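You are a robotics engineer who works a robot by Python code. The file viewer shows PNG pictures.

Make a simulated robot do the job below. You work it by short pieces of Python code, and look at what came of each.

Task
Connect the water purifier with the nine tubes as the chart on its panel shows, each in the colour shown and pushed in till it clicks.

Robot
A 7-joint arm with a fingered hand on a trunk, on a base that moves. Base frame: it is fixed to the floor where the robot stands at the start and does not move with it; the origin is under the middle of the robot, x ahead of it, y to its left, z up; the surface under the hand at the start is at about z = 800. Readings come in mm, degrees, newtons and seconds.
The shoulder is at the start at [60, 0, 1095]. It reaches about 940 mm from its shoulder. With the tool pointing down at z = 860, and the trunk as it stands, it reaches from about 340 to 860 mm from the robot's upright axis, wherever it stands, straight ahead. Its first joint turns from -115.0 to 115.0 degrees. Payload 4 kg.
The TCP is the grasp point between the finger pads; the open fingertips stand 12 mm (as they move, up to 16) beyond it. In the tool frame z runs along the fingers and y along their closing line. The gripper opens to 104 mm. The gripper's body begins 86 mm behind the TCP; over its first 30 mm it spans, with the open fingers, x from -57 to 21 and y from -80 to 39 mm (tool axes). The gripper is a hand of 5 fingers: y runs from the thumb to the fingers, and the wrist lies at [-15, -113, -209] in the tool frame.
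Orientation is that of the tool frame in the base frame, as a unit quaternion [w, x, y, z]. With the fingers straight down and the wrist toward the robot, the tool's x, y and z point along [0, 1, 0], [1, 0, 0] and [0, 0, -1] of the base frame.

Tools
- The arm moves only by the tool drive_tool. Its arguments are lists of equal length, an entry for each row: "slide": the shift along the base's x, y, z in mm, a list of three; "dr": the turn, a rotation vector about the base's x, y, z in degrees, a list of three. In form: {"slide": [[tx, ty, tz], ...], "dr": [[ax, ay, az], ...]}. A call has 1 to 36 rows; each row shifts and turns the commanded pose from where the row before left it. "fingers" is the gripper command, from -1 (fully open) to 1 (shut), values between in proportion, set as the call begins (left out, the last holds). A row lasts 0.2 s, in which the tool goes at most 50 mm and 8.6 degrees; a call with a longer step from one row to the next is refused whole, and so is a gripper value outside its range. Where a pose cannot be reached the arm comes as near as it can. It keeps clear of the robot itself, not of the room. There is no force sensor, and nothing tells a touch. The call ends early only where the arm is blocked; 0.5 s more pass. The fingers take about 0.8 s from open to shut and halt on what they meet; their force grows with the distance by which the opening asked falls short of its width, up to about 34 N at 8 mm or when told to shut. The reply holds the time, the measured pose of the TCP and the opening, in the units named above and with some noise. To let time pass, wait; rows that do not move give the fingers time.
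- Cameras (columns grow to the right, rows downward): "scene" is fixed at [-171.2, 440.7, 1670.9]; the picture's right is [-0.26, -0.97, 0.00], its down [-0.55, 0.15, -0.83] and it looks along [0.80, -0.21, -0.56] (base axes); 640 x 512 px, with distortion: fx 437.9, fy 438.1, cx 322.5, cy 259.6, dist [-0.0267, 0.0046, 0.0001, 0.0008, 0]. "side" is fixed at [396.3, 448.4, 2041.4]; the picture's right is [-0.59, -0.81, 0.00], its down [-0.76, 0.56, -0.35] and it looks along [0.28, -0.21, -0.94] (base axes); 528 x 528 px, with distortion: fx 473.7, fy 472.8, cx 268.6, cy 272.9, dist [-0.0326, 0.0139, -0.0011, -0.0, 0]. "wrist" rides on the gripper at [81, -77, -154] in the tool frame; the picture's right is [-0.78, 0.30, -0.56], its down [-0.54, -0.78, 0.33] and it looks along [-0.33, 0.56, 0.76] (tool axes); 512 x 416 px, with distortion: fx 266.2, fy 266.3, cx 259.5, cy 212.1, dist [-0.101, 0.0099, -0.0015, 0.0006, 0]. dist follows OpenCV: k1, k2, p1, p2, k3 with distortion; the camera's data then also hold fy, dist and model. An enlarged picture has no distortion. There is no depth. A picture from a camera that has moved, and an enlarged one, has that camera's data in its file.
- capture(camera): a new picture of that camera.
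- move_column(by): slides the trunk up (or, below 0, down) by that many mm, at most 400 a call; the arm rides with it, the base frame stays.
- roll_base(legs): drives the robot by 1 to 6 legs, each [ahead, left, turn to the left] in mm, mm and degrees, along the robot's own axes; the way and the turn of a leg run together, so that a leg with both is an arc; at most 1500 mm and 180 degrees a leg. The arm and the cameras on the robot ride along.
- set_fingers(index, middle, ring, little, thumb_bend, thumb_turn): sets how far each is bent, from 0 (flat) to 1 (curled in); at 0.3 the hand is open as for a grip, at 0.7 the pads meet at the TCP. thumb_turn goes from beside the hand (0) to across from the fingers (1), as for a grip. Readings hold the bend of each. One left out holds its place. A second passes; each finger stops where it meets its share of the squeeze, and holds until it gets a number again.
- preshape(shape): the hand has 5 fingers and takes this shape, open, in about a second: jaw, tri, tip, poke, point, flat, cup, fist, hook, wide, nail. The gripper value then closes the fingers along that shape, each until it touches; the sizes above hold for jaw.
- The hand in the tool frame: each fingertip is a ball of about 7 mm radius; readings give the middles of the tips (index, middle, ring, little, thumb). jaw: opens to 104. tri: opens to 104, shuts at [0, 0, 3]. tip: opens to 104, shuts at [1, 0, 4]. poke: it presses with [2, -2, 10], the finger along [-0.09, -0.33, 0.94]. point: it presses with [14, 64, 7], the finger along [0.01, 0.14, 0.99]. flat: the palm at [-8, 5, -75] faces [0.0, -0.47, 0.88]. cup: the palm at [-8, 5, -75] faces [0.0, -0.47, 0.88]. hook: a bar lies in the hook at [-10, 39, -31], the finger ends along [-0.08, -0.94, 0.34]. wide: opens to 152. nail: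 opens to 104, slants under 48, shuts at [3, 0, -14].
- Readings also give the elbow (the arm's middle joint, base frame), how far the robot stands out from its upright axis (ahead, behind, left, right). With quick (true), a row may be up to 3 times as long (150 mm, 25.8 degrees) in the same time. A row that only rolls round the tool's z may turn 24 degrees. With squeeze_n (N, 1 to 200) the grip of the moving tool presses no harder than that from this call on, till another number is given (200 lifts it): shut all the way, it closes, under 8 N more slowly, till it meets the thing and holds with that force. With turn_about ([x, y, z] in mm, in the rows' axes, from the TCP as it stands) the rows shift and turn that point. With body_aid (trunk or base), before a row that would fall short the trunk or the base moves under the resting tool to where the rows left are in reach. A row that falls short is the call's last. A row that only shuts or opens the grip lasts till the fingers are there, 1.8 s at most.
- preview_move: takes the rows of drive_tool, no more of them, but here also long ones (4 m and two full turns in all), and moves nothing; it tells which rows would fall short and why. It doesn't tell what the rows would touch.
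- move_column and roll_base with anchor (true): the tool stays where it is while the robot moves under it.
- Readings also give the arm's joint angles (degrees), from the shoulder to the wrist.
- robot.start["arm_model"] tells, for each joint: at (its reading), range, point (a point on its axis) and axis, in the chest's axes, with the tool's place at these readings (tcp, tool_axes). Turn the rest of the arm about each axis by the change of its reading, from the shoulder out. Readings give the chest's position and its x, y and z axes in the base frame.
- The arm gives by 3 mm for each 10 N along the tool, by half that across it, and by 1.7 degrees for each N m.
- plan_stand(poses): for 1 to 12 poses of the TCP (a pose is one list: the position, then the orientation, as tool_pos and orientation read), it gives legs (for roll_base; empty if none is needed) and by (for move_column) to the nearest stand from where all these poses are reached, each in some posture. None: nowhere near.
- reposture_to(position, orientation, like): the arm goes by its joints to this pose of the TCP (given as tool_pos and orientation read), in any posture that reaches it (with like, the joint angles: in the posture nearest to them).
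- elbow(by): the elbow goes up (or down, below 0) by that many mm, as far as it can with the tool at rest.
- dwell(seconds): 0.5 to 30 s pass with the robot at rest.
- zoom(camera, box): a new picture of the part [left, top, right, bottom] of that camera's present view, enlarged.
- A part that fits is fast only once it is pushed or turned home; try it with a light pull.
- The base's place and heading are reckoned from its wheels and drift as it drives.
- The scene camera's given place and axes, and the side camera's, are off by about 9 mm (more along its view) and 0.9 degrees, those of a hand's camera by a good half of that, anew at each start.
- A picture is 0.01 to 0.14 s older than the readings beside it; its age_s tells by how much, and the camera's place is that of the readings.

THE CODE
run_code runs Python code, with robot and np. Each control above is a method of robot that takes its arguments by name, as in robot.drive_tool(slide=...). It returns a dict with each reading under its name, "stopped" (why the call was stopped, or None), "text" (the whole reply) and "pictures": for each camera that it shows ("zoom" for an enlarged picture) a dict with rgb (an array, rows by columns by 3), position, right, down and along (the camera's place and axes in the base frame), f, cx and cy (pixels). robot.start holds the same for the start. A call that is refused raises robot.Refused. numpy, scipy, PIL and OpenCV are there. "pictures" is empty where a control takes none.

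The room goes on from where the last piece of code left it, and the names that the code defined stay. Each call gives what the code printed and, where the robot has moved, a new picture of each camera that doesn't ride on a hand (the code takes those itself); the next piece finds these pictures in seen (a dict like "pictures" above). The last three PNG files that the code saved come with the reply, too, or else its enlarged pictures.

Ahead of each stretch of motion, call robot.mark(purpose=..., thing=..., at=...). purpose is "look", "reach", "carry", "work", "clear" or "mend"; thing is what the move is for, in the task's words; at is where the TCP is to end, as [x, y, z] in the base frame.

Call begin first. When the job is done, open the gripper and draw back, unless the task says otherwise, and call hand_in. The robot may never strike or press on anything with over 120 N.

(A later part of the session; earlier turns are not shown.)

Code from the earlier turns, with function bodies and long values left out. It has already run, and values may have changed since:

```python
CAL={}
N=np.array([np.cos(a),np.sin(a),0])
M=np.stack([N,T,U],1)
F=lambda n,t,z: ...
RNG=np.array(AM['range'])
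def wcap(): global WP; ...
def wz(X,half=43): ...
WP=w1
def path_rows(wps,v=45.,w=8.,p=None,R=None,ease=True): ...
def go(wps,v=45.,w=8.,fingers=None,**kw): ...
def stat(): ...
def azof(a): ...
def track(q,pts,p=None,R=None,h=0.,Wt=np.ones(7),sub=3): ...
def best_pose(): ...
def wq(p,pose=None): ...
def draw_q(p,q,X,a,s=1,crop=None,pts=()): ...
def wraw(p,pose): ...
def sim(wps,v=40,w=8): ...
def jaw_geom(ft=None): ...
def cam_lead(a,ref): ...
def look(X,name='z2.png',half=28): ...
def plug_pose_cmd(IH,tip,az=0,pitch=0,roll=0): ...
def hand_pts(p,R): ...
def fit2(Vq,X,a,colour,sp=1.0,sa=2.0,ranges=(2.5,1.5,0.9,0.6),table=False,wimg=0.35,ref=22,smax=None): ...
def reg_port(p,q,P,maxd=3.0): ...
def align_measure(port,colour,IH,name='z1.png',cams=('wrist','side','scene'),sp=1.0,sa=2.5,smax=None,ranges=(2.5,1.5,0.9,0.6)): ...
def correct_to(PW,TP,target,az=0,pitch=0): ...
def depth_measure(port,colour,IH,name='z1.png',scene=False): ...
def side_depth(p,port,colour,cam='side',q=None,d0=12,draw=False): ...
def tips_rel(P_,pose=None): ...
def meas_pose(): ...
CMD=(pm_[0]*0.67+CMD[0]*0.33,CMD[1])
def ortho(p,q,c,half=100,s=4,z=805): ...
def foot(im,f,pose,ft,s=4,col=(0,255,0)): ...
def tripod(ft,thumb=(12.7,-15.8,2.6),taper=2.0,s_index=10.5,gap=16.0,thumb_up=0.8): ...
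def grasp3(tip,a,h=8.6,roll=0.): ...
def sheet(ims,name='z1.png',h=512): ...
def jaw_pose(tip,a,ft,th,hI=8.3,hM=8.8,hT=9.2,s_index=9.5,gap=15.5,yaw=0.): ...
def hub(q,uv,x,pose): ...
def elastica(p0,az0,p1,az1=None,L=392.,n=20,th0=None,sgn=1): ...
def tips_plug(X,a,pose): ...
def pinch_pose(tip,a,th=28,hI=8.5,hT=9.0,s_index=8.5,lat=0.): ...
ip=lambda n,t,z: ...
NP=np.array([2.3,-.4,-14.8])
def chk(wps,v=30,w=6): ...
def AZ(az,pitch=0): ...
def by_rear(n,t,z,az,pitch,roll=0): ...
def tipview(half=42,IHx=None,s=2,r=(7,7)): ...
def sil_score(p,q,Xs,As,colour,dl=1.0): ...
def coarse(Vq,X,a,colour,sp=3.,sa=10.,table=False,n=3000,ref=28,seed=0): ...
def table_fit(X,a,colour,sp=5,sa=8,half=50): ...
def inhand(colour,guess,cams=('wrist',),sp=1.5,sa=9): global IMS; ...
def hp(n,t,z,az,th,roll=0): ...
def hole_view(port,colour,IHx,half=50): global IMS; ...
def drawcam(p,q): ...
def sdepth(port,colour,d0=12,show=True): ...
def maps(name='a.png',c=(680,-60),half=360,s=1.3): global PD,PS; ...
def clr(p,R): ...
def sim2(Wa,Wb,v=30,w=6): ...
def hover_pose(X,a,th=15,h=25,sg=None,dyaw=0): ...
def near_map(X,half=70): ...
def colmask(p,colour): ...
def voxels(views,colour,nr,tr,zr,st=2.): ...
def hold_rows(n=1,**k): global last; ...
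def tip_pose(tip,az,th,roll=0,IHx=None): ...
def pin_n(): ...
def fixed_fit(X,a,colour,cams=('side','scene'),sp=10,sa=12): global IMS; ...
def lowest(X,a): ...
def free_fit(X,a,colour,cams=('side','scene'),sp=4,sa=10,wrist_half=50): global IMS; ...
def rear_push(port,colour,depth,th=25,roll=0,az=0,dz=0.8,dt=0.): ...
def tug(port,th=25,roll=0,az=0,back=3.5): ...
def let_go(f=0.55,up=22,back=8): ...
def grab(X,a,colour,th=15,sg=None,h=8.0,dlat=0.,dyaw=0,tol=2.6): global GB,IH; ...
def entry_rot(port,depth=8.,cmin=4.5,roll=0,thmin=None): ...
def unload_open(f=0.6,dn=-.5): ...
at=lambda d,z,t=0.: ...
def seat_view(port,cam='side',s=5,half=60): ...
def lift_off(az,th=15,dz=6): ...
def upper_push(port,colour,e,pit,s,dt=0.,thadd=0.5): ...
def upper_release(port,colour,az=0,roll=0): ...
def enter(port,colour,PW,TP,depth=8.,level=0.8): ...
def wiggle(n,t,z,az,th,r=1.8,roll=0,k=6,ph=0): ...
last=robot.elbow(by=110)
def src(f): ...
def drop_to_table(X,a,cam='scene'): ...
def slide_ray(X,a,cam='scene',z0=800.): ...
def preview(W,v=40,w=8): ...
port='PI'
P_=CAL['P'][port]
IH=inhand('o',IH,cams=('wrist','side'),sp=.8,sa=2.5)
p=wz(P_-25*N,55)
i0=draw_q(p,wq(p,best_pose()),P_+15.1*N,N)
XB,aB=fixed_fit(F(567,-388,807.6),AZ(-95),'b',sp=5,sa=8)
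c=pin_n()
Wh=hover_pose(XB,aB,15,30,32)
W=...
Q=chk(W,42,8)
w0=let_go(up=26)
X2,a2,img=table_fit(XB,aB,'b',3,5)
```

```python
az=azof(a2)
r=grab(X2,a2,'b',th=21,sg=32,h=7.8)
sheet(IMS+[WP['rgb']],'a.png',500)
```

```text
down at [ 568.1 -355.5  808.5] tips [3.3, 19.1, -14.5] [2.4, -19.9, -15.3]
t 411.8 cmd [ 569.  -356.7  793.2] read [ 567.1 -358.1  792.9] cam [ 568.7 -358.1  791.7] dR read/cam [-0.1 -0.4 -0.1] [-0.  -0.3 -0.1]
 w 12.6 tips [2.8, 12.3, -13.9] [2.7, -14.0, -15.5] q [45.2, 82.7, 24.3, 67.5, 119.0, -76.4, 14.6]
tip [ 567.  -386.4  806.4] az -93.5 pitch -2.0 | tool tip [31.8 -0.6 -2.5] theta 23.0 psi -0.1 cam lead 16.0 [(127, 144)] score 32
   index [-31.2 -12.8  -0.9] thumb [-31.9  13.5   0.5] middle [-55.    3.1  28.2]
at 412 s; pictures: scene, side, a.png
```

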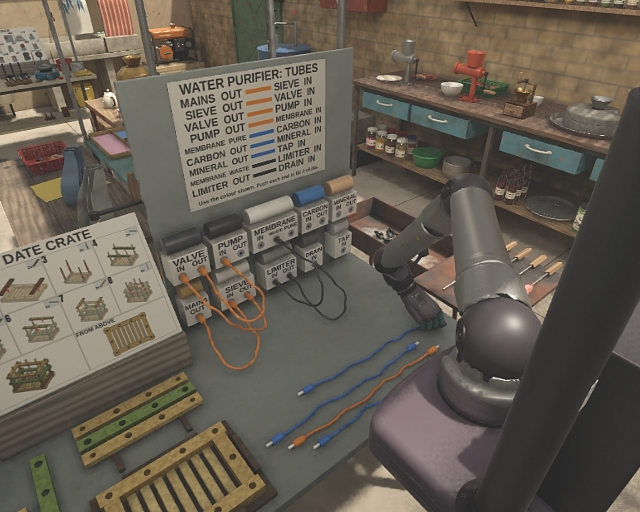

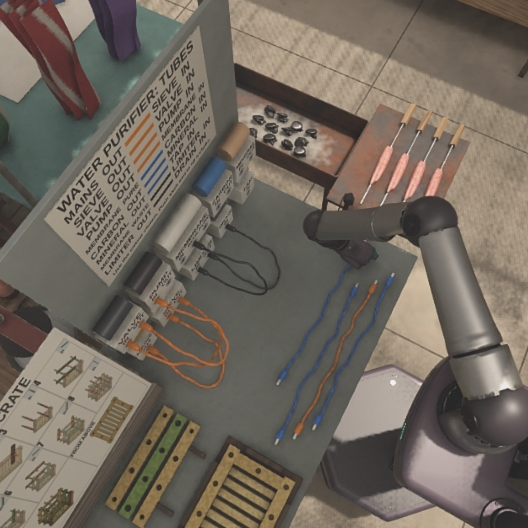

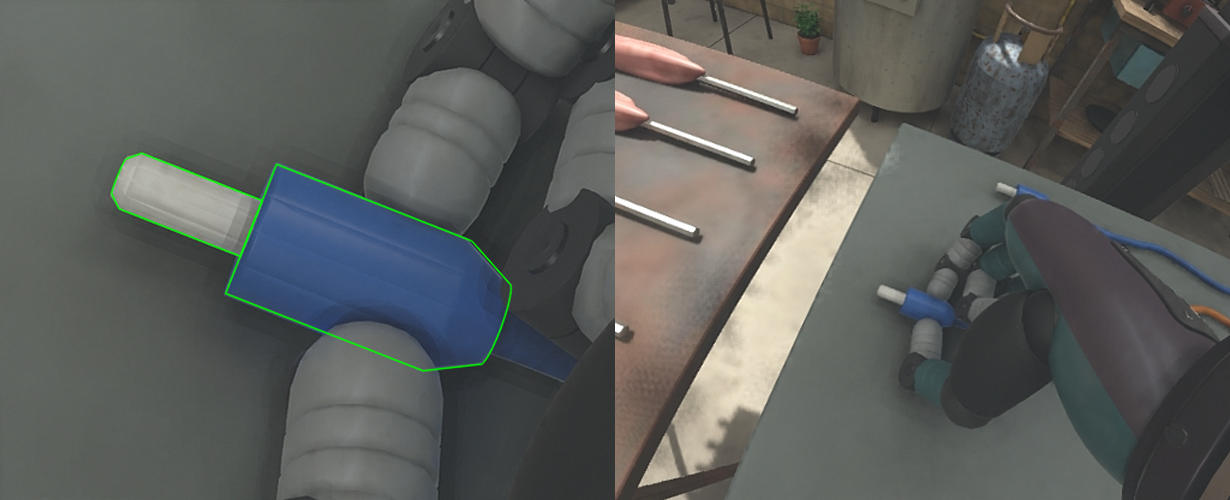

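```python
port='TI'; P_=CAL['P'][port]; Pt=P_@M; print(Pt)
W=[hp(590,-352,836,-88,24),hp(655,-345,862,-68,28),hp(740,-336,872,-40,29),hp(820,-329,873,-13,28),hp(867,Pt[1],873,0,27)]
Q=chk(W,22,6); print(Q[::4])
```

```text
[ 918.7 -327.4  875.2]
clearance {'cam': 31, 'wrist': 113, 'flange': 80, 'thumb': 56} end q [ 33.  79.  22.  61.  80. -37. -32.] min|J6| 37.0 margin [ 68.  73. 123.  59.  46.  38. 140.] maxstep 6.0
[[ 44.   81.9  24.2  67.8 118.4 -77.1  14.4]
 [ 37.1  76.6  22.9  71.7 108.4 -74.1  10.3]
 [ 33.1  75.   21.7  72.9  96.7 -65.5   1.5]
 [ 31.9  74.9  20.5  71.6  85.5 -53.3  -9.4]
 [ 32.5  78.   21.2  62.7  79.7 -38.5 -28.2]]
at 412 s; pictures: none, as the robot has not moved
```

```python
robot.mark(purpose='carry',thing='blue tube to TAP IN',at=list(map(float,W[-1][0])))
lift_off(az,21)
go(W,v=22,w=6,fingers=1.0,squeeze_n=26); stat(); wcap()
IH=inhand('b',IH,cams=('wrist','side'),sp=2,sa=9)
sheet(IMS+[WP['rgb']],'a.png',500)
```

```text
t 417.0 cmd [ 871.7 -327.8  858.8] read [ 870.8 -329.1  858.7] cam [ 871.9 -329.2  859.3] dR read/cam [ 0.1 -0.2  0.1] [ 0.2 -0.1 -0.1]
 w 7.8 tips [4.1, 10.0, -12.9] [2.8, -13.5, -15.3] q [33.0, 78.4, 21.6, 61.2, 80.0, -36.2, -31.5]
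tip [ 899.8 -328.4  875. ] az -1.7 pitch 5.4 | tool tip [32.6 -0.3 -1.4] theta 21.7 psi 1.7 cam lead 16.3 [(126, 143), (15, 52)] score 31
   index [-30.4 -11.2   0.2] thumb [-33.2  12.2   1.9] middle [-58.8   0.1  38.3]
at 417 s; pictures: scene, side, a.png
```

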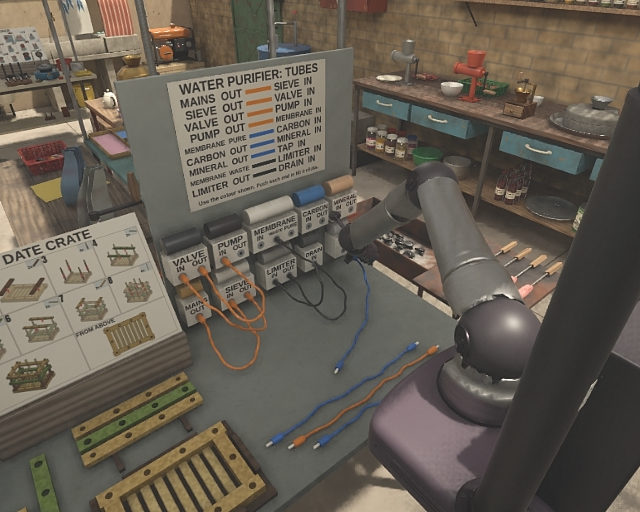

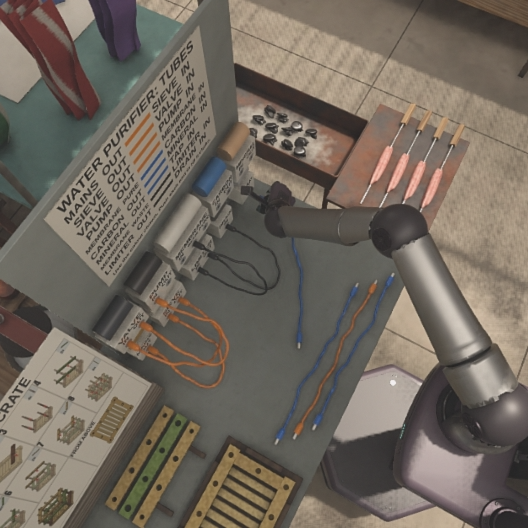

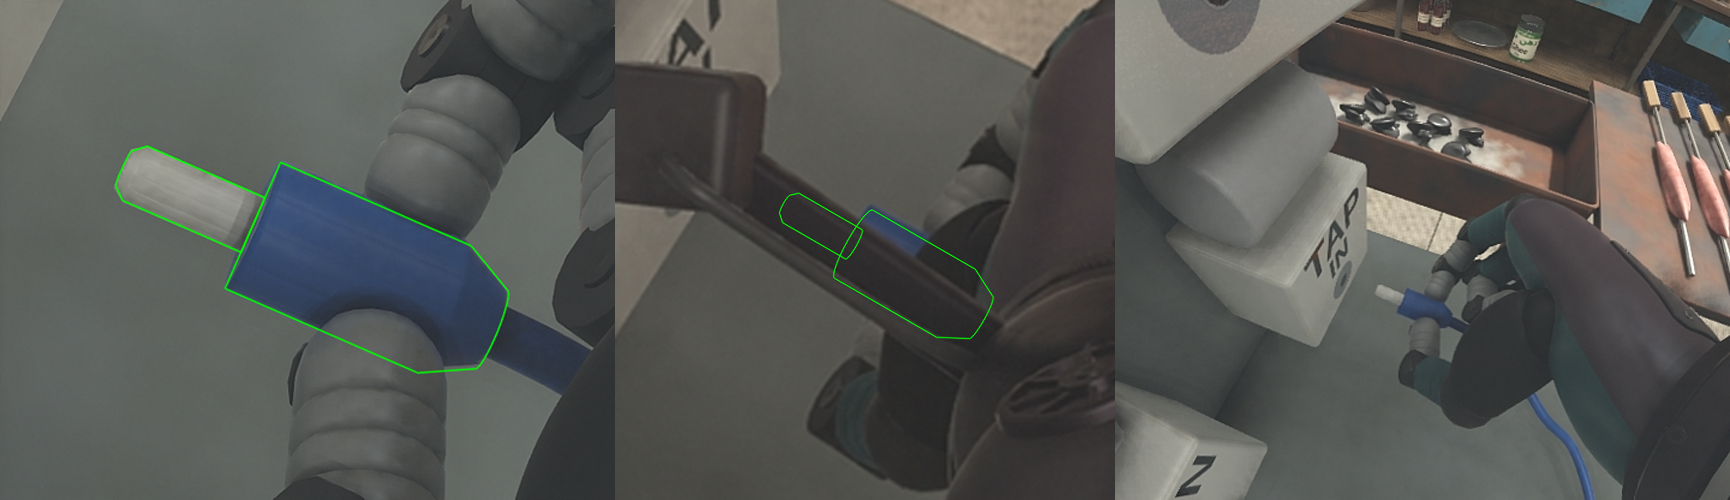

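```python
eaz,eth,pit=entry_rot(port,depth=10,cmin=4.5); sl=np.tan(np.radians(pit))
go([tip_pose(P_+F(-6.5,0,-6*sl),eaz,eth)],v=7); stat(); wcap()
IH,PW,TP=align_measure(port,'b',IH,cams=('wrist','side','scene'))
```

```text
entry az 1.7 tilt 27.2 plug pitch 5.5 {'cam': 5, 'wrist': 89, 'flange': 54, 'thumb': 29}
t 418.2 cmd [ 883.9 -328.5  858.5] read [ 884.1 -330.3  859.2] cam [ 884.1 -329.1  858.7] dR read/cam [ 0. -0.  0.] [ 0.1  0.  -0. ]
 w 7.8 tips [4.1, 10.0, -12.9] [4.1, -14.2, -14.6] q [32.8, 79.7, 22.2, 58.3, 80.8, -35.1, -34.9]
wrist port (array([-0.4, -0.6,  0.3]), np.float64(0.28)) | side port None | scene port (array([ 0.1, -0.1,  0.2]), np.float64(0.51)) | 
 tip-port (n,t,z) [-6.7 -1.6  0.3] az -0.5 pitch 5.8 predicted [-6.4 -0.8 -0.3] [(125, 143), (14, 42)]
at 418 s; pictures: scene, side, z1.png
```

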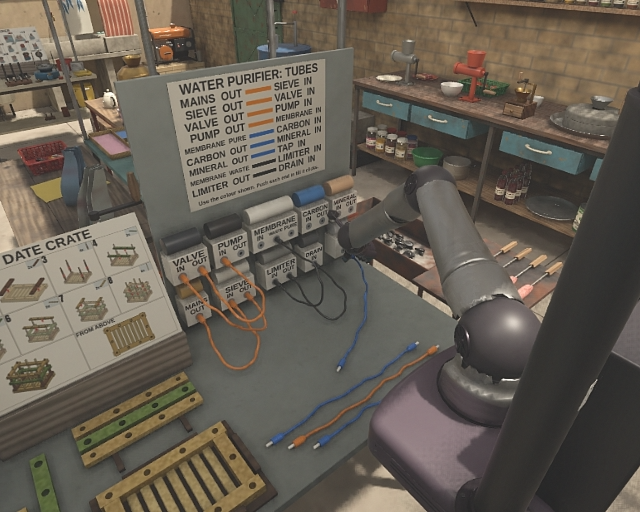

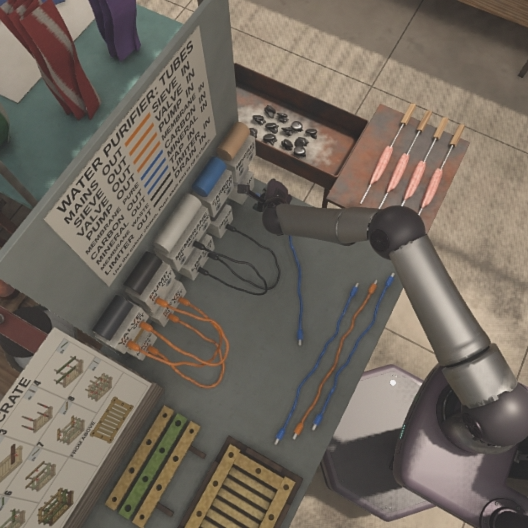

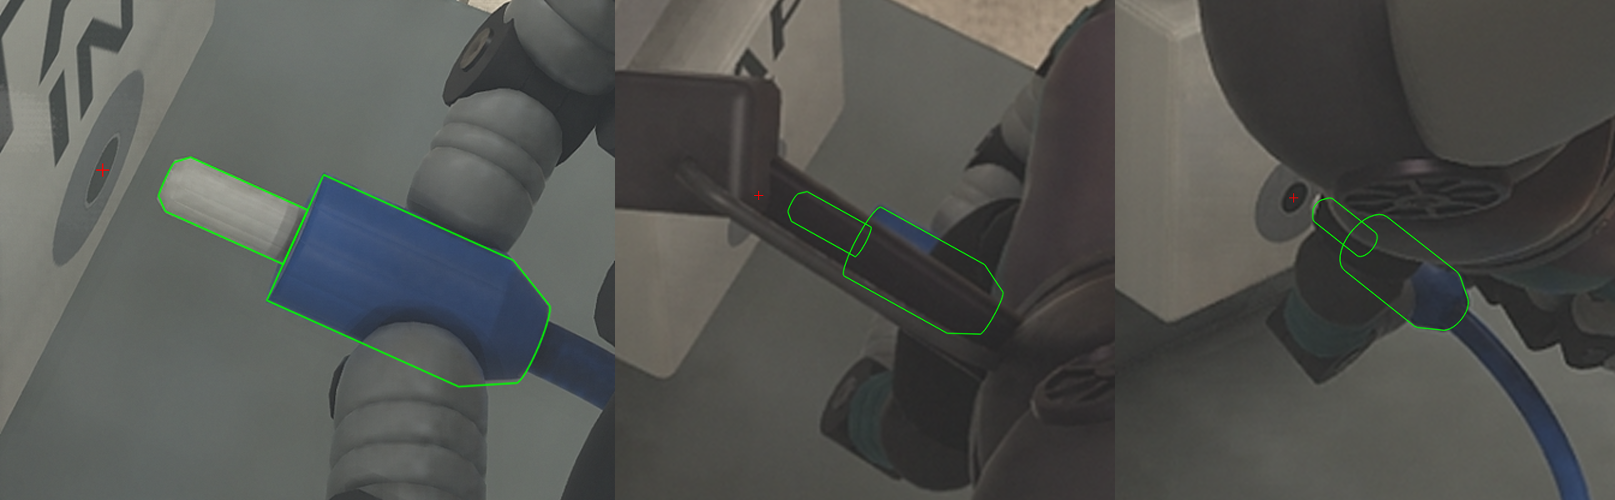

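```python
robot.mark(purpose='work',thing='blue tube into TAP IN',at=list(map(float,CMD[0]+N*16)))
r=enter(port,'b',PW,TP,depth=8.5); print(type(r)); c=pin_n(); print(c,(CMD[0]+CMD[1]@NP)@M)
p=wz(P_-20*N,55)
sheet([draw_q(p,wq(p,best_pose()),P_+8*N,N)],'a.png',500)
```

```text
clr 4.871512422046067
t 420.0 cmd [ 900.8 -327.9  861.6] read [ 900.  -329.9  861.4] cam [ 900.1 -329.   862.4] dR read/cam [0.  0.1 0.1] [ 0.1  0.2 -0.1]
 w 7.7 tips [3.6, 10.3, -14.1] [3.3, -13.2, -15.1] q [31.9, 81.7, 23.8, 53.2, 84.2, -36.3, -40.2]
 tip-port [8.4 1.3 2.3] az 4.2 pitch 4.3 hand says [ 9.3 -1.7  3.3] [(75, 90), (5, 34)] | theta 22.8 index [-31.  -11.6   0.8] thumb [-30.6  12.    1.7] cam clr 5
<class 'tuple'>
[ 895.3 -329.2  876.1] [ 896.  -327.7  875.8]
at 420 s; pictures: scene, side, a.png
```

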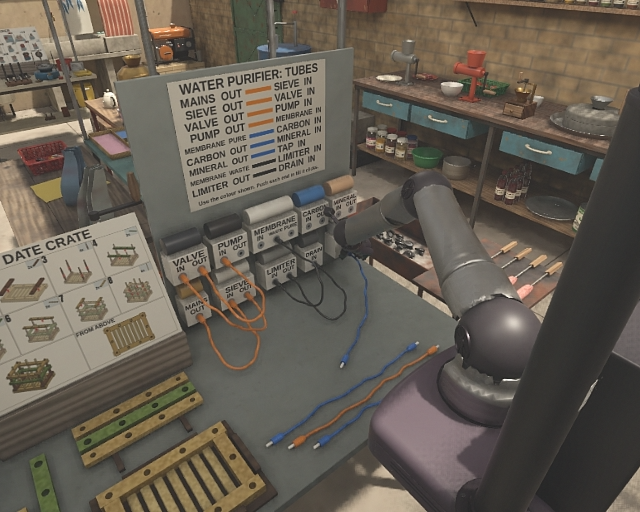

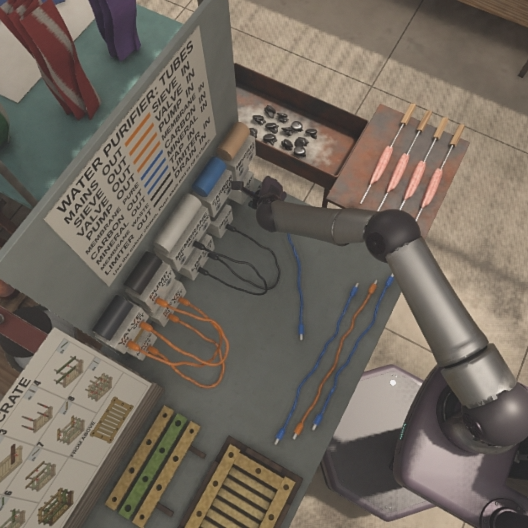

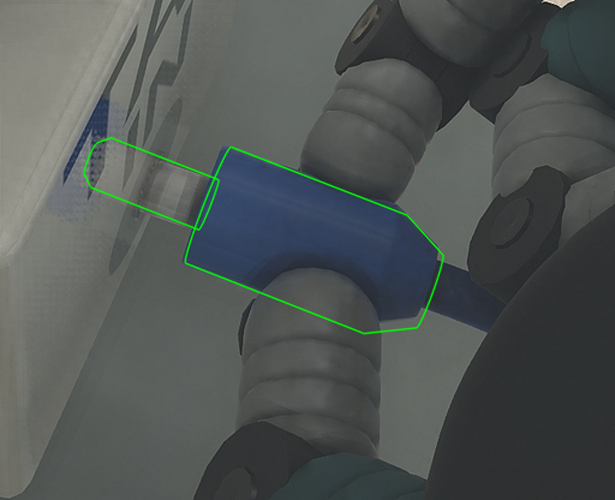

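```python
def rear2(port,depth,th=25,roll=0,az=0,dz=-0.5,dt=0.,f=0.58):
    """open, slide behind the sleeve, shut, press"""
    P_=CAL['P'][port]; Pt=P_@M; c=pin_n(); R=CMD[1]; cc=(CMD[0]+R@NP)@M
    go([(F(c[0]-.3,cc[1],cc[2])-R@NP,R)],v=6,fingers=f)
    go([hp(Pt[0]+depth-47.3,Pt[1]+dt,Pt[2]+dz+.4,az,th,roll)],v=9,w=3)
    hold_rows(fingers=1.0,squeeze_n=25); stat()
    go([hp(Pt[0]-27.2,Pt[1]+dt,Pt[2]+dz-.5,az,th,roll)],v=4); stat(); print('pinch',pin_n()); wcap()
    return flush_views(port)
def flush_views(port):
    P_=CAL['P'][port]; p=wz(P_-22*N,52)
    return [draw_q(p,wq(p,best_pose()),P_+15.1*N,N)]+seat_view(port)[1:]+seat_view(port,'scene')[1:]
print(clr(*hp(Pt[0]-27.2,Pt[1],Pt[2]-1,0,25)))
ims=rear2(port,8.5,th=25,dz=-0.6,dt=0.)
sheet(ims,'a.png',500)
```

```text
{'cam': np.float64(0.6017581748886869), 'wrist': np.float64(82.91846504204193), 'flange': np.float64(52.250545725636584), 'thumb': np.float64(30.04837091935167)}
t 424.5 cmd [ 884.1 -327.8  860.6] read [ 882.  -328.9  859.9] cam [ 883.3 -328.   860.9] dR read/cam [0.2 0.1 0.1] [ 0.2  0.1 -0.1]
 w 0.1 tips [3.3, 4.9, -13.7] [2.0, -10.3, -14.8] q [32.3, 80.3, 23.7, 56.1, 85.2, -38.8, -40.0]
t 425.8 cmd [ 895.7 -327.8  859.7] read [ 889.6 -330.4  858.8] cam [ 890.2 -329.9  859. ] dR read/cam [ 0.2  0.2 -0. ] [ 0.2  0.3 -0.2]
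 w 0.1 tips [4.1, 5.3, -12.7] [2.0, -10.3, -14.8] q [31.8, 82.0, 24.5, 52.7, 86.7, -39.4, -42.8]
pinch [ 885.8 -329.7  873.3]
at 426 s; pictures: scene, side, a.png
```

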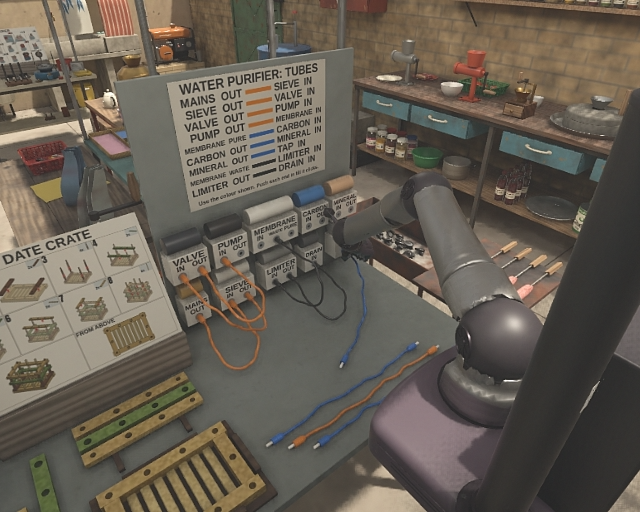

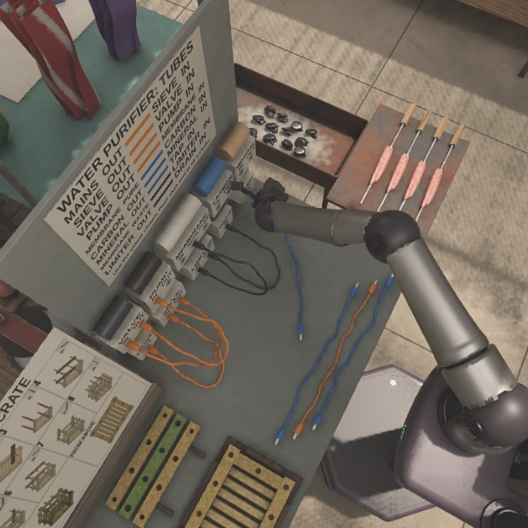

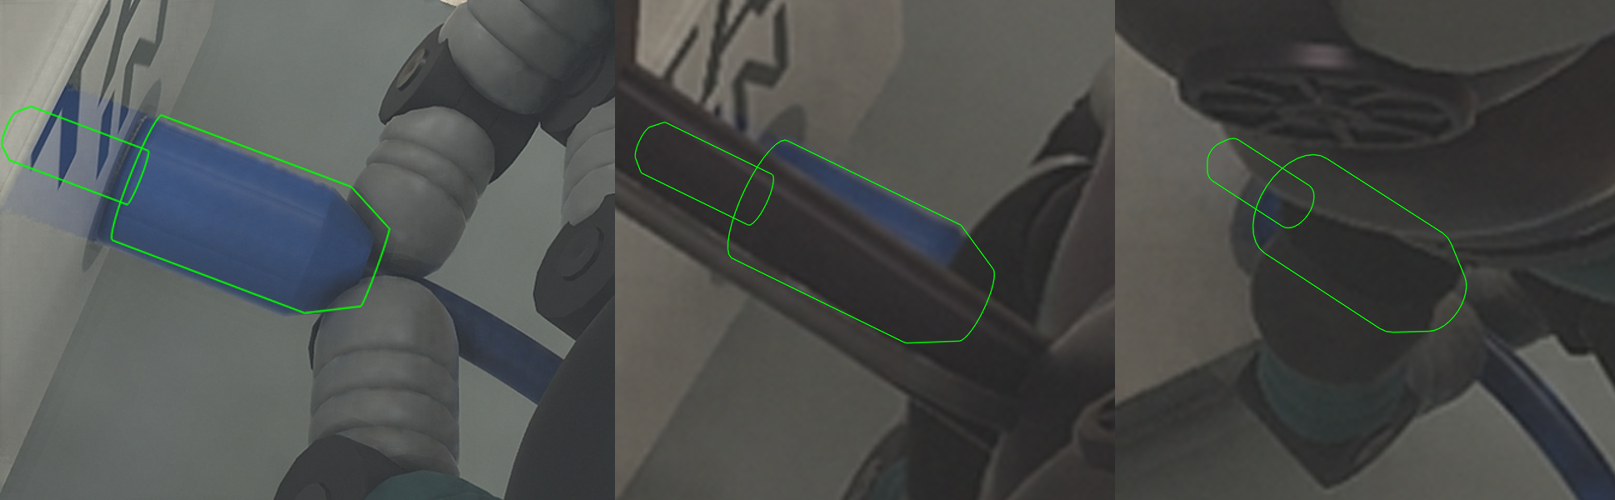

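```python
tug(port); wcap(); ims=flush_views(port)
maps()
sheet(ims[:2],'z1.png',400)
```

```text
t 427.2 cmd [ 885.5 -327.8  859.7] read [ 888.7 -328.5  861.3] cam [ 889.2 -328.7  860.7] dR read/cam [ 0.3 -0.   0. ] [ 0.2  0.  -0.1]
 w 0.1 tips [4.1, 5.3, -12.7] [2.0, -10.3, -14.8] q [32.1, 80.8, 24.1, 54.9, 85.8, -38.9, -41.1]
pulled [-1.   1.5  2.1]
at 427 s; pictures: scene, side, a.png, z1.png
```

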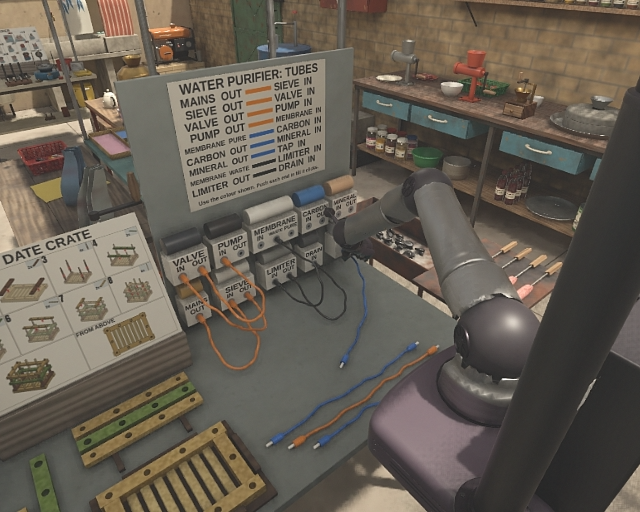

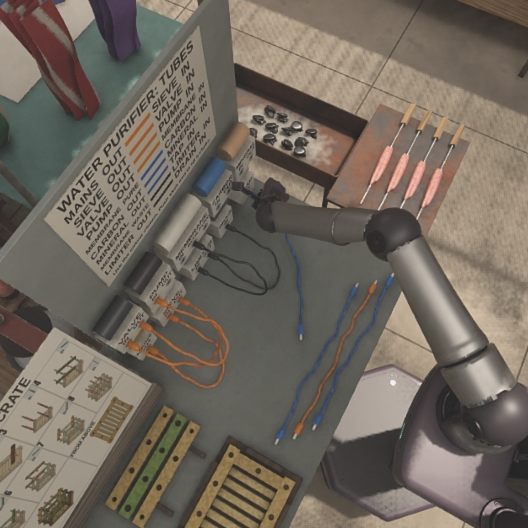

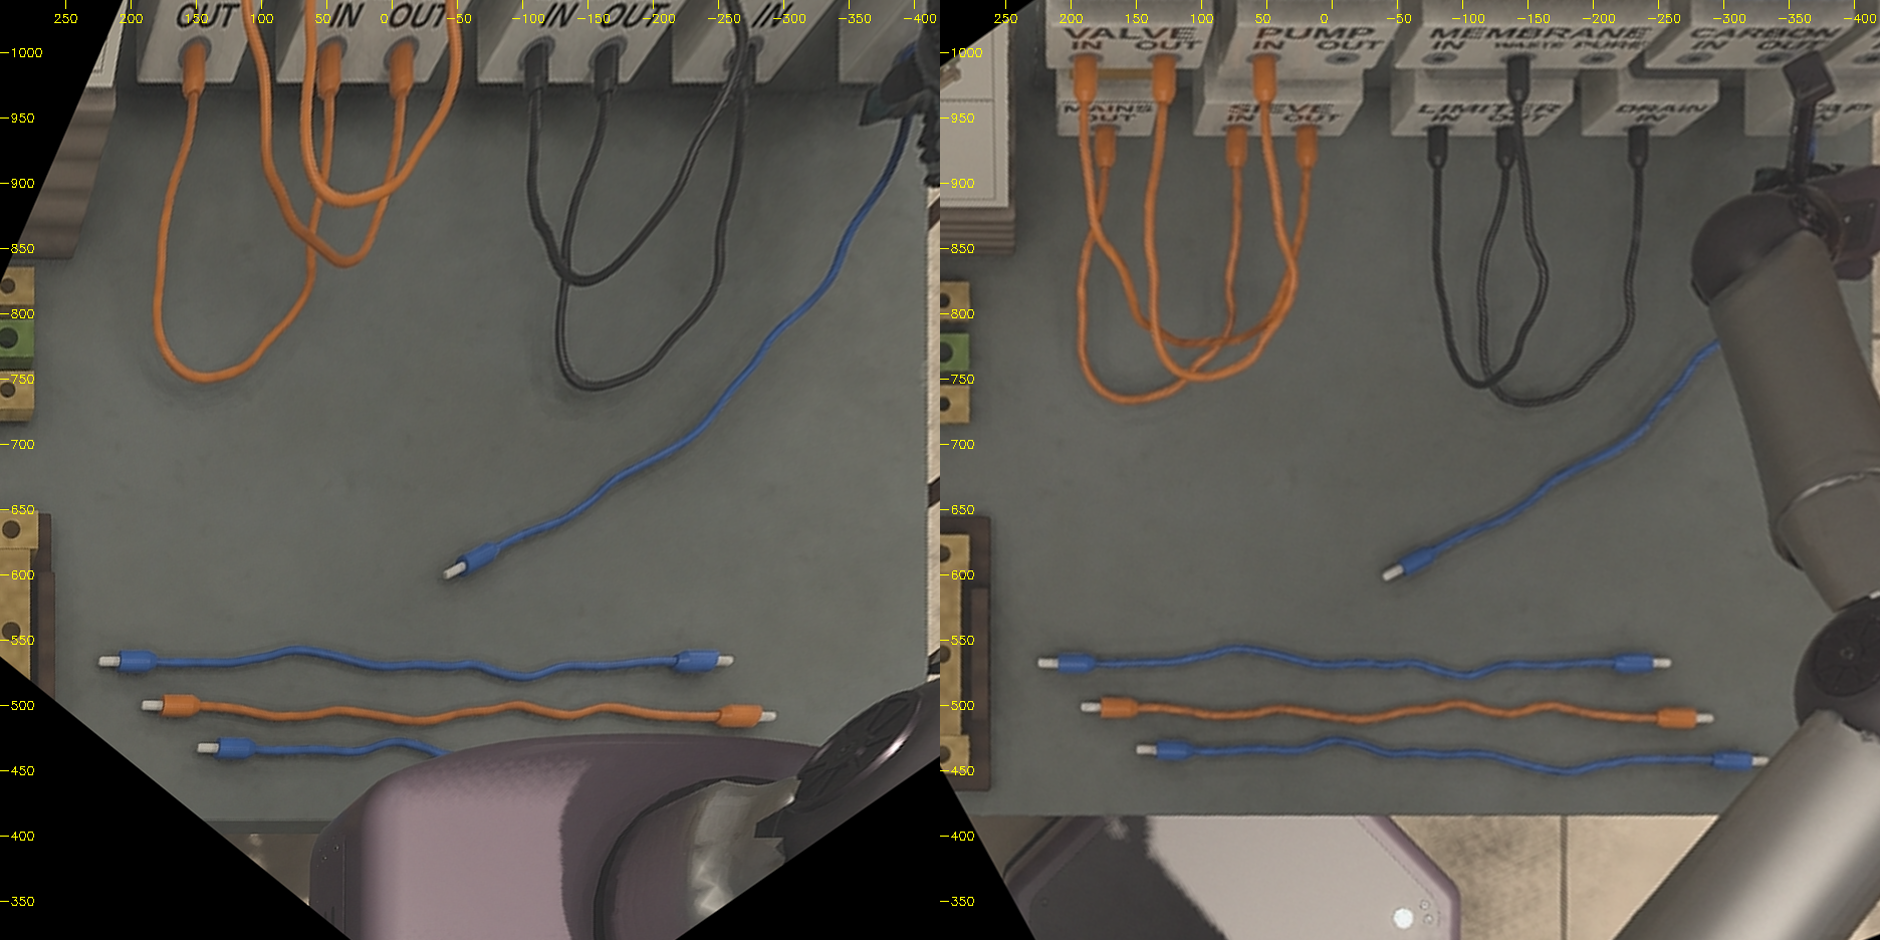

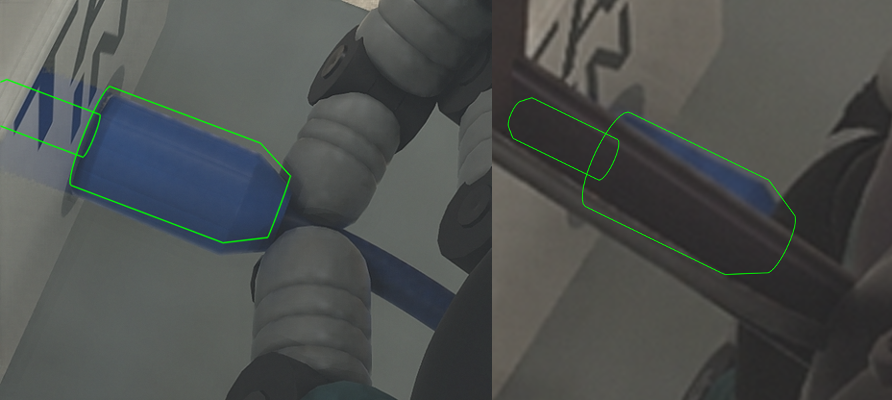

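```python
XB,aB=fixed_fit(F(598,-40,807.6),AZ(118),'b',sp=4,sa=8)
c=pin_n(); az=azof(aB)
Wh=hover_pose(XB,aB,15,30,32); g=(XB-32*aB)@M
W=[hp(c[0]-9,c[1],c[2]+24,0,25),hp(826,-318,922,10,24),hp(735,-268,960,45,20),hp(645,-160,930,90,17),hp(g[0]+2,g[1]-8,868,az-3,15),Wh]
Q=chk(W,42,8); print(Q[::3]); r=preview(W,42,8)
Wb=[hover_pose(XB,aB,15,8,32),hp(g[0]+8,g[1]-14,845,az-2,19),hp(650,-130,920,104,28),hp(705,-215,990,78,32),hp(770,-295,1026,45,30,4),hp(828,-340,1024,15,24,8),hp(867,-352,1013,0,18,10)]
print(sim2(W,Wb)[-22::3])
sheet(IMS,'a.png',400)
```

```text
plug [597.2 -38.9 807.6] az 117.8 [(49, 53), (45, 48)] score 63
clearance {'cam': 14, 'wrist': 96, 'flange': 66, 'thumb': 43} end q [ 66.  79.  41. 107.  -8.   6. -68.] min|J6| 1.0 margin [ 38.  73. 102.  39.  78.  75. 104.] maxstep 12.0
[[ 32.7  77.9  24.2  58.   85.9 -39.5 -40.7]
 [ 42.2  61.   21.7  86.9  61.9 -24.  -30.4]
 [ 55.3  55.2  29.6  99.1  37.6 -13.7 -32.4]
 [ 68.9  57.9  40.3 106.6  18.5  -6.1 -42. ]
 [ 73.7  62.3  44.3 110.7   6.3   2.2 -53.1]
 [ 68.8  70.5  43.  112.3  -3.7   4.8 -63.5]]
18 every row is in reach
fingertips at the last pose, as now bent (base frame): [[585.0, 203.0, 829.0], [600.0, 184.0, 871.0], [613.0, 171.0, 873.0], [623.0, 163.0, 875.0], [578.0, 190.0, 831.0]]
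[[ 68.6  77.2  42.8 104.5  -4.9  13.3 -66.2]
 [ 73.5  70.9  47.1 100.7   2.9  22.9 -57.9]
 [ 76.   65.1  48.6  98.3  10.6  19.9 -48.2]
 [ 72.4  59.2  44.8  95.3  17.8  13.5 -36.4]
 [ 61.   52.3  32.5  91.5  25.7   7.7 -21.1]
 [ 37.5  49.3   5.1  84.7  34.5   8.5   0.1]
 [ 12.5  57.6 -29.   73.2  36.8  20.6  32.3]
 [  6.3  71.3 -46.5  53.6  33.4  40.7  60.4]]
at 427 s; pictures: scene, side, a.png
```

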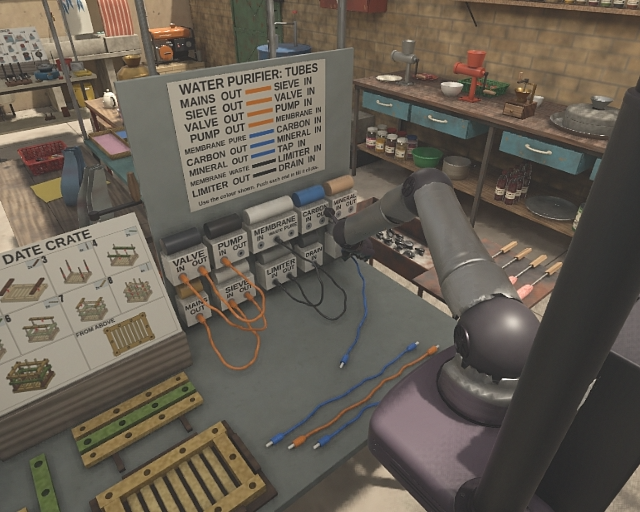

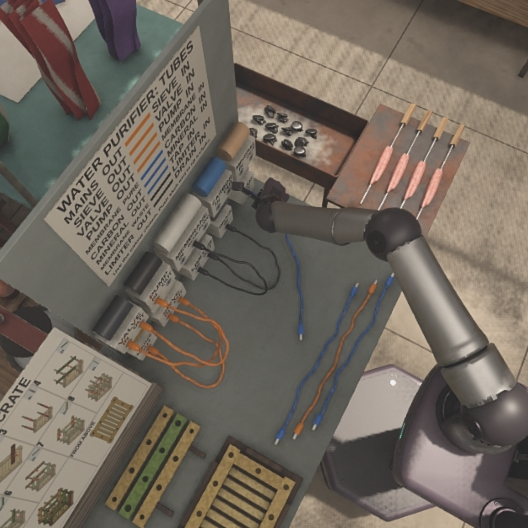

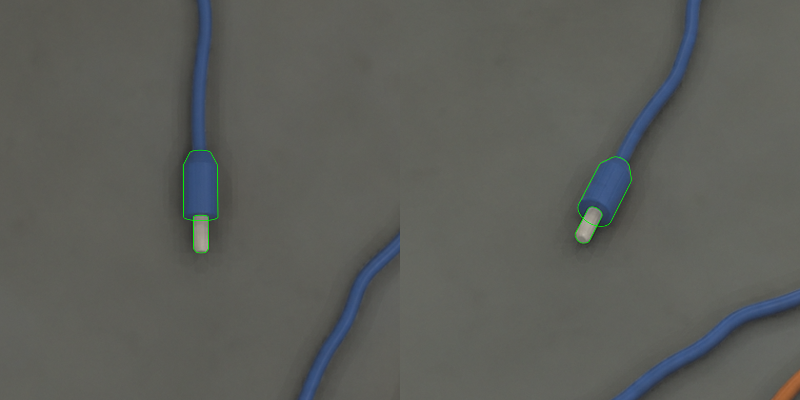

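```python
robot.mark(purpose='clear',thing='blue tube at TAP IN',at=list(map(float,W[0][0])))
w0=let_go(up=24,back=9)
robot.mark(purpose='reach',thing='blue tube (MINERAL OUT to TAP IN), free plug',at=list(map(float,hover_pose(XB,aB,15,7.8,32)[0])))
go([w0]+W[1:],v=40,w=7.5); stat(); wcap()
X2,a2,img=table_fit(XB,aB,'b',3,5)
sheet([img,WP['rgb']]+seat_view('TI')[1:]+seat_view('TI','scene')[1:],'a.png',450)
print(sdepth('TI','b',14.5)[0])
```

```text
t 432.6 cmd [611.7 -65.6 815.1] read [610.8 -66.1 815.5] cam [613.2 -66.6 816. ] dR read/cam [0.1 0.2 0. ] [ 0.   0.2 -0.1]
 w 24.2 tips [2.1, 18.8, -13.7] [1.8, -19.7, -14.0] q [65.9, 78.9, 40.6, 106.9, -9.9, 6.4, -66.5]
plug [596.  -41.9 807.6] az 119.7 [(110, 137)] score 31 was [597.2 -38.9 807.6] 117.8
  side depth (array([15.3, -0.3, -0. ]), 0.1, [(33, 34)])
15.277394338277034
at 433 s; pictures: scene, side, a.png
```

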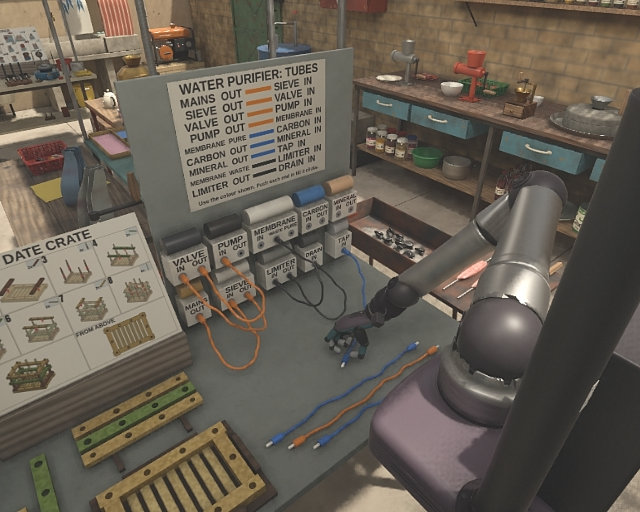

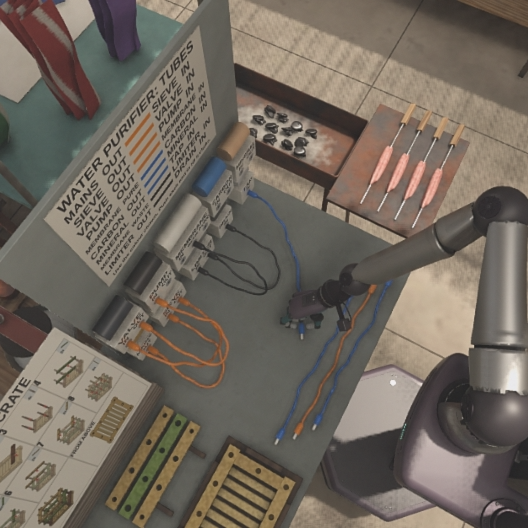

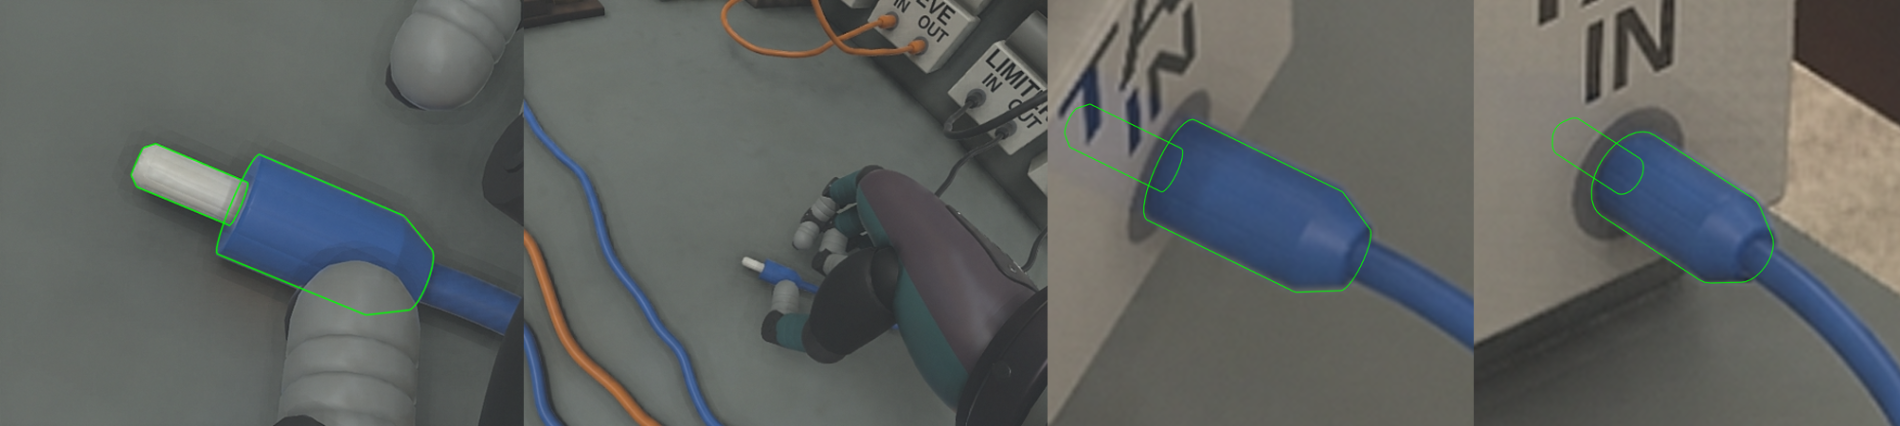

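```python
az=azof(a2); g=(X2-32*a2)@M
Wa=[hover_pose(X2,a2,15,8,32)]
def mk(t1,t2,t3,t4,r1=0,r2=0,r3=4):
    return [hp(g[0]+8,g[1]-14,845,az-3,t1),hp(650,-130,920,102,t2,r1),hp(705,-215,990,76,t3,r2),hp(770,-295,1026,45,t4,r3),hp(828,-340,1024,15,22,8),hp(867,-352,1013,0,18,10)]
for args in [(19,28,32,30),(16,20,24,25),(16,20,24,25,-8,-8,0),(16,20,24,25,8,10,10),(18,25,28,27,-10,-12,-4),(18,25,28,27,10,12,12)]:
    Q=sim2(Wa,mk(*args),22,6); print(args); print(Q[::4].round()); print(Q[-1].round(), np.abs(np.diff(Q,axis=0)).max().round())
print(last['elbow'] if 'elbow' in last else last.keys())
```

```text
(19, 28, 32, 30)
[[ 66.  81.  40. 106. -11.   7. -68.]
 [ 69.  77.  43. 104.  -7.  14. -64.]
 [ 74.  71.  48. 102.   1.  20. -55.]
 [ 77.  65.  49. 100.   9.  17. -45.]
 [ 70.  57.  43.  95.  19.  10. -30.]
 [ 46.  50.  15.  87.  30.   7.  -6.]
 [ 12.  58. -30.  72.  34.  22.  34.]]
[  6.  71. -46.  54.  32.  40.  61.] 12.0
(16, 20, 24, 25)
[[ 66.  81.  40. 106. -11.   7. -68.]
 [ 68.  76.  42. 106.  -8.  10. -64.]
 [ 72.  67.  46. 106.   0.  12. -55.]
 [ 73.  60.  46. 103.   9.  11. -45.]
 [ 64.  52.  36.  96.  19.   8. -29.]
 [ 40.  48.   8.  87.  30.   9.  -4.]
 [ 12.  58. -30.  72.  34.  22.  34.]]
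[  6.  71. -46.  54.  32.  40.  61.] 11.0
(16, 20, 24, 25, -8, -8, 0)
[[ 66.  81.  40. 106. -11.   7. -68.]
 [ 70.  77.  43. 107.  -8.  10. -65.]
 [ 80.  74.  52. 108.  -3.   9. -62.]
 [ 81.  67.  54. 106.   6.   4. -52.]
 [ 71.  56.  44. 100.  20.  -1. -37.]
 [ 41.  48.  10.  89.  40.   4. -15.]
 [  9.  60. -35.  72.  44.  24.  28.]]
[  5.  73. -51.  54.  40.  42.  58.] 13.0
(16, 20, 24, 25, 8, 10, 10)
[[ 66.  81.  40. 106. -11.   7. -68.]
 [ 67.  75.  42. 106.  -7.  10. -63.]
 [ 63.  61.  39. 103.   3.  18. -48.]
 [ 63.  54.  36.  98.  10.  21. -36.]
 [ 56.  50.  27.  91.  17.  19. -19.]
 [ 39.  49.   7.  83.  22.  16.   6.]
 [ 14.  57. -25.  72.  25.  21.  41.]]
[  9.  69. -40.  54.  24.  39.  65.] 10.0
(18, 25, 28, 27, -10, -12, -4)
[[ 66.  81.  40. 106. -11.   7. -68.]
 [ 70.  78.  44. 105.  -8.  12. -66.]
 [ 83.  79.  54. 105.  -3.  14. -64.]
 [ 85.  74.  57. 105.   4.   6. -56.]
 [ 79.  64.  54. 102.  16.  -3. -44.]
 [ 56.  51.  29.  93.  40.  -5. -30.]
 [ 11.  57. -32.  77.  54.  20.  11.]
 [  3.  75. -56.  54.  46.  43.  55.]]
[  3.  75. -56.  54.  46.  43.  55.] 18.0
(18, 25, 28, 27, 10, 12, 12)
[[ 66.  81.  40. 106. -11.   7. -68.]
 [ 67.  76.  42. 104.  -7.  13. -63.]
 [ 63.  63.  39. 100.   3.  24. -46.]
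 [ 64.  56.  37.  95.  11.  25. -34.]
 [ 58.  51.  28.  89.  17.  22. -17.]
 [ 41.  50.   9.  82.  20.  17.   7.]
 [ 15.  57. -24.  72.  22.  21.  43.]]
[  9.  69. -38.  54.  22.  39.  66.] 10.0
[461.1, -128.8, 1282.2]
at 433 s; pictures: none, as the robot has not moved
```

```python
def simseq(segs,q0=None,p=None,R=None):
    q=np.array(q0 if q0 is not None else last['joint angles'],float)
    if p is None: p,R=CMD
    for nm,W in segs:
        rows=path_rows(W,30,6,p=p,R=R); Q=track(q,rows); q=Q[-1]; p,R=W[-1]
        C=[clr(*r) for r in rows]
        print('%-8s'%nm,q.round(),'min|J6| %d'%np.abs(Q[:,5]).min(),'margin',np.minimum(Q-RNG[:,0],RNG[:,1]-Q).min(0).round().min(),int(np.argmin(np.minimum(Q-RNG[:,0],RNG[:,1]-Q).min(0)))+1,'step',np.abs(np.diff(Q,axis=0)).max().round() if len(Q)>1 else 0,{k:round(min(c[k] for c in C)) for k in C[0]})
    return q
def seq_rest():
    return [
 ('toB2R',[hp(860,-350,1045,-3,24,6),hp(780,-330,1060,-25,22),hp(640,-270,1000,-62,17),hp(545,-230,890,-86,15),hp(532,-225,808,-90,15)]),
 ('CI',[hp(540,-222,845,-88,18),hp(590,-215,915,-76,27),hp(670,-205,985,-55,32),hp(755,-196,1024,-30,29),hp(825,-190,1022,-10,22),hp(900,-189,1014,0,16)]),
 ('toB2L',[hp(865,-189,1042,3,24),hp(790,-170,1062,25,22),hp(690,-100,1020,70,17),hp(630,-40,915,110,13),hp(620,-20,811,125,11)]),
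 ('MP',[hp(635,-28,850,120,14),hp(665,-45,925,100,22),hp(715,-75,1000,70,28),hp(780,-108,1035,36,31),hp(835,-124,1026,12,29,6),hp(900,-127,1014,0,26,10)]),
 ('toO4L',[hp(865,-127,1042,3,24,6),hp(780,-70,1070,20,22),hp(640,60,1020,60,17),hp(520,150,900,85,15),hp(499,159,808,90,15)]),
 ('PO',[hp(505,155,845,88,18),hp(560,135,915,76,27),hp(650,100,985,55,32),hp(750,60,1026,30,29,4),hp(825,40,1024,10,22,8),hp(900,35,1014,0,16,10)]),
 ('toO4R',[hp(862,35,1042,-4,24,8),hp(795,0,1062,-26,22,3),hp(705,-80,1025,-70,17),hp(648,-140,925,-110,13),hp(620,-160,811,-125,10)]),
 ('MI',[hp(635,-152,850,-118,14),hp(666,-140,925,-98,22),hp(714,-115,1000,-68,28),hp(780,-75,1040,-36,31),hp(836,-40,1028,-12,29),hp(900,-27,1014,0,26)]),
 ('toB3R',[hp(865,-27,1042,-3,24),hp(780,-80,1070,-20,22),hp(620,-200,1020,-60,17),hp(480,-290,900,-85,15),hp(457,-301,808,-90,15)]),
 ('RI',[hp(465,-300,845,-88,18),hp(540,-300,915,-76,27),hp(650,-300,985,-55,32),hp(750,-300,1026,-30,29),hp(825,-302,1024,-10,22),hp(900,-302,1014,0,16)]),
 ('toB3L',[hp(865,-302,1042,3,24),hp(790,-280,1062,25,22),hp(690,-220,1020,70,17),hp(620,-160,915,110,13),hp(610,-140,811,130,11)]),
 ('CO',[hp(625,-148,850,124,14),hp(660,-165,925,100,22),hp(712,-190,1000,70,28),hp(780,-220,1035,36,31),hp(835,-236,1026,12,29,6),hp(900,-239,1014,0,26,10)])]
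q=simseq([('down',Wa),('RO',mk(18,25,28,27,6,8,10)+[hp(900,-352,1014,0,17,10)])]+seq_rest())
print(RNG)
```

```text
down     [ 66.  83.  40. 104. -12.   7. -69.] min|J6| 7 margin 46.0 1 step 0 {'cam': 380, 'wrist': 329, 'flange': 296, 'thumb': 324}
RO       [ 11.  75. -41.  40.  23.  47.  69.] min|J6| 9 margin 38.0 4 step 11.0 {'cam': 17, 'wrist': 93, 'flange': 31, 'thumb': 14}
toB2R    [-17.  91. -51.  89.  43.  60. 141.] min|J6| 32 margin 31.0 7 step 13.0 {'cam': 33, 'wrist': 108, 'flange': 46, 'thumb': 26}
CI       [-16.  73. -52.  60.  16.  42.  87.] min|J6| 34 margin 30.0 7 step 8.0 {'cam': 13, 'wrist': 80, 'flange': 28, 'thumb': 13}
toB2L    [ 45.  73.  25. 107. -87. -14.  18.] min|J6| 0 margin 31.0 4 step 12.0 {'cam': 34, 'wrist': 100, 'flange': 46, 'thumb': 28}
MP       [-24.  70. -54.  70.  34.  34.  83.] min|J6| 2 margin 37.0 4 step 13.0 {'cam': 45, 'wrist': 105, 'flange': 46, 'thumb': 22}
toO4L    [-47.  77. -11. 131.   8. -63.  47.] min|J6| 2 margin 11.0 4 step 8.0 {'cam': 55, 'wrist': 118, 'flange': 57, 'thumb': 33}
PO       [-37.  76. -62.  58.  35.  58.  93.] min|J6| 4 margin 14.0 4 step 12.0 {'cam': 13, 'wrist': 92, 'flange': 30, 'thumb': 13}
toO4R    [-11.  96. -59.  66.  63.  92. 168.] min|J6| 50 margin 4.0 7 step 9.0 {'cam': 31, 'wrist': 98, 'flange': 46, 'thumb': 26}
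MI       [-40.  80. -68.  68.  34.  42.  97.] min|J6| 42 margin 4.0 7 step 6.0 {'cam': 45, 'wrist': 87, 'flange': 45, 'thumb': 22}
toB3R    [-11.  96. -57.  95.  53.  54. 123.] min|J6| 43 margin 47.0 4 step 4.0 {'cam': 53, 'wrist': 107, 'flange': 54, 'thumb': 32}
RI       [ -5.  79. -60.  51.  33.  43.  71.] min|J6| 32 margin 48.0 7 step 9.0 {'cam': 13, 'wrist': 80, 'flange': 28, 'thumb': 13}
toB3L    [ 75.  87.  47.  96. -34.  25. -65.] min|J6| 0 margin 33.0 1 step 12.0 {'cam': 33, 'wrist': 99, 'flange': 45, 'thumb': 27}
CO       [-14.  77. -64.  64.  57.  38.  62.] min|J6| 0 margin 35.0 1 step 23.0 {'cam': 45, 'wrist': 105, 'flange': 46, 'thumb': 22}
[[-112.  112.]
 [ -18.  155.]
 [-147.  147.]
 [   2.  152.]
 [-164.  164.]
 [-115.  115.]
 [-172.  172.]]
at 433 s; pictures: none, as the robot has not moved
```

```python
r=grab(X2,a2,'b',th=15,sg=32,h=7.8)
sheet(IMS+[WP['rgb']],'a.png',500)
```

```text
down at [612.7 -70.  809.1] tips [2.1, 18.8, -13.7] [2.0, -19.9, -15.0]
t 435.2 cmd [611.4 -68.1 792.9] read [612.1 -68.2 793.8] cam [612.  -68.3 793.8] dR read/cam [0.2 0.6 0.1] [ 0.1  0.4 -0.2]
 w 10.4 tips [2.2, 10.3, -13.0] [2.5, -15.1, -15.0] q [65.6, 82.4, 39.9, 103.6, -11.7, 8.1, -68.4]
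tip [595.2 -42.2 807.4] az 121.5 pitch 1.0 | tool tip [33.4 -1.6 -5.3] theta 14.3 psi -1.8 cam lead 46.1 [(120, 141)] score 32
   index [-32.5 -10.9  -0.2] thumb [-31.9  14.5   1.8] middle [-52.6   4.3  35.8]
at 435 s; pictures: scene, side, a.png
```

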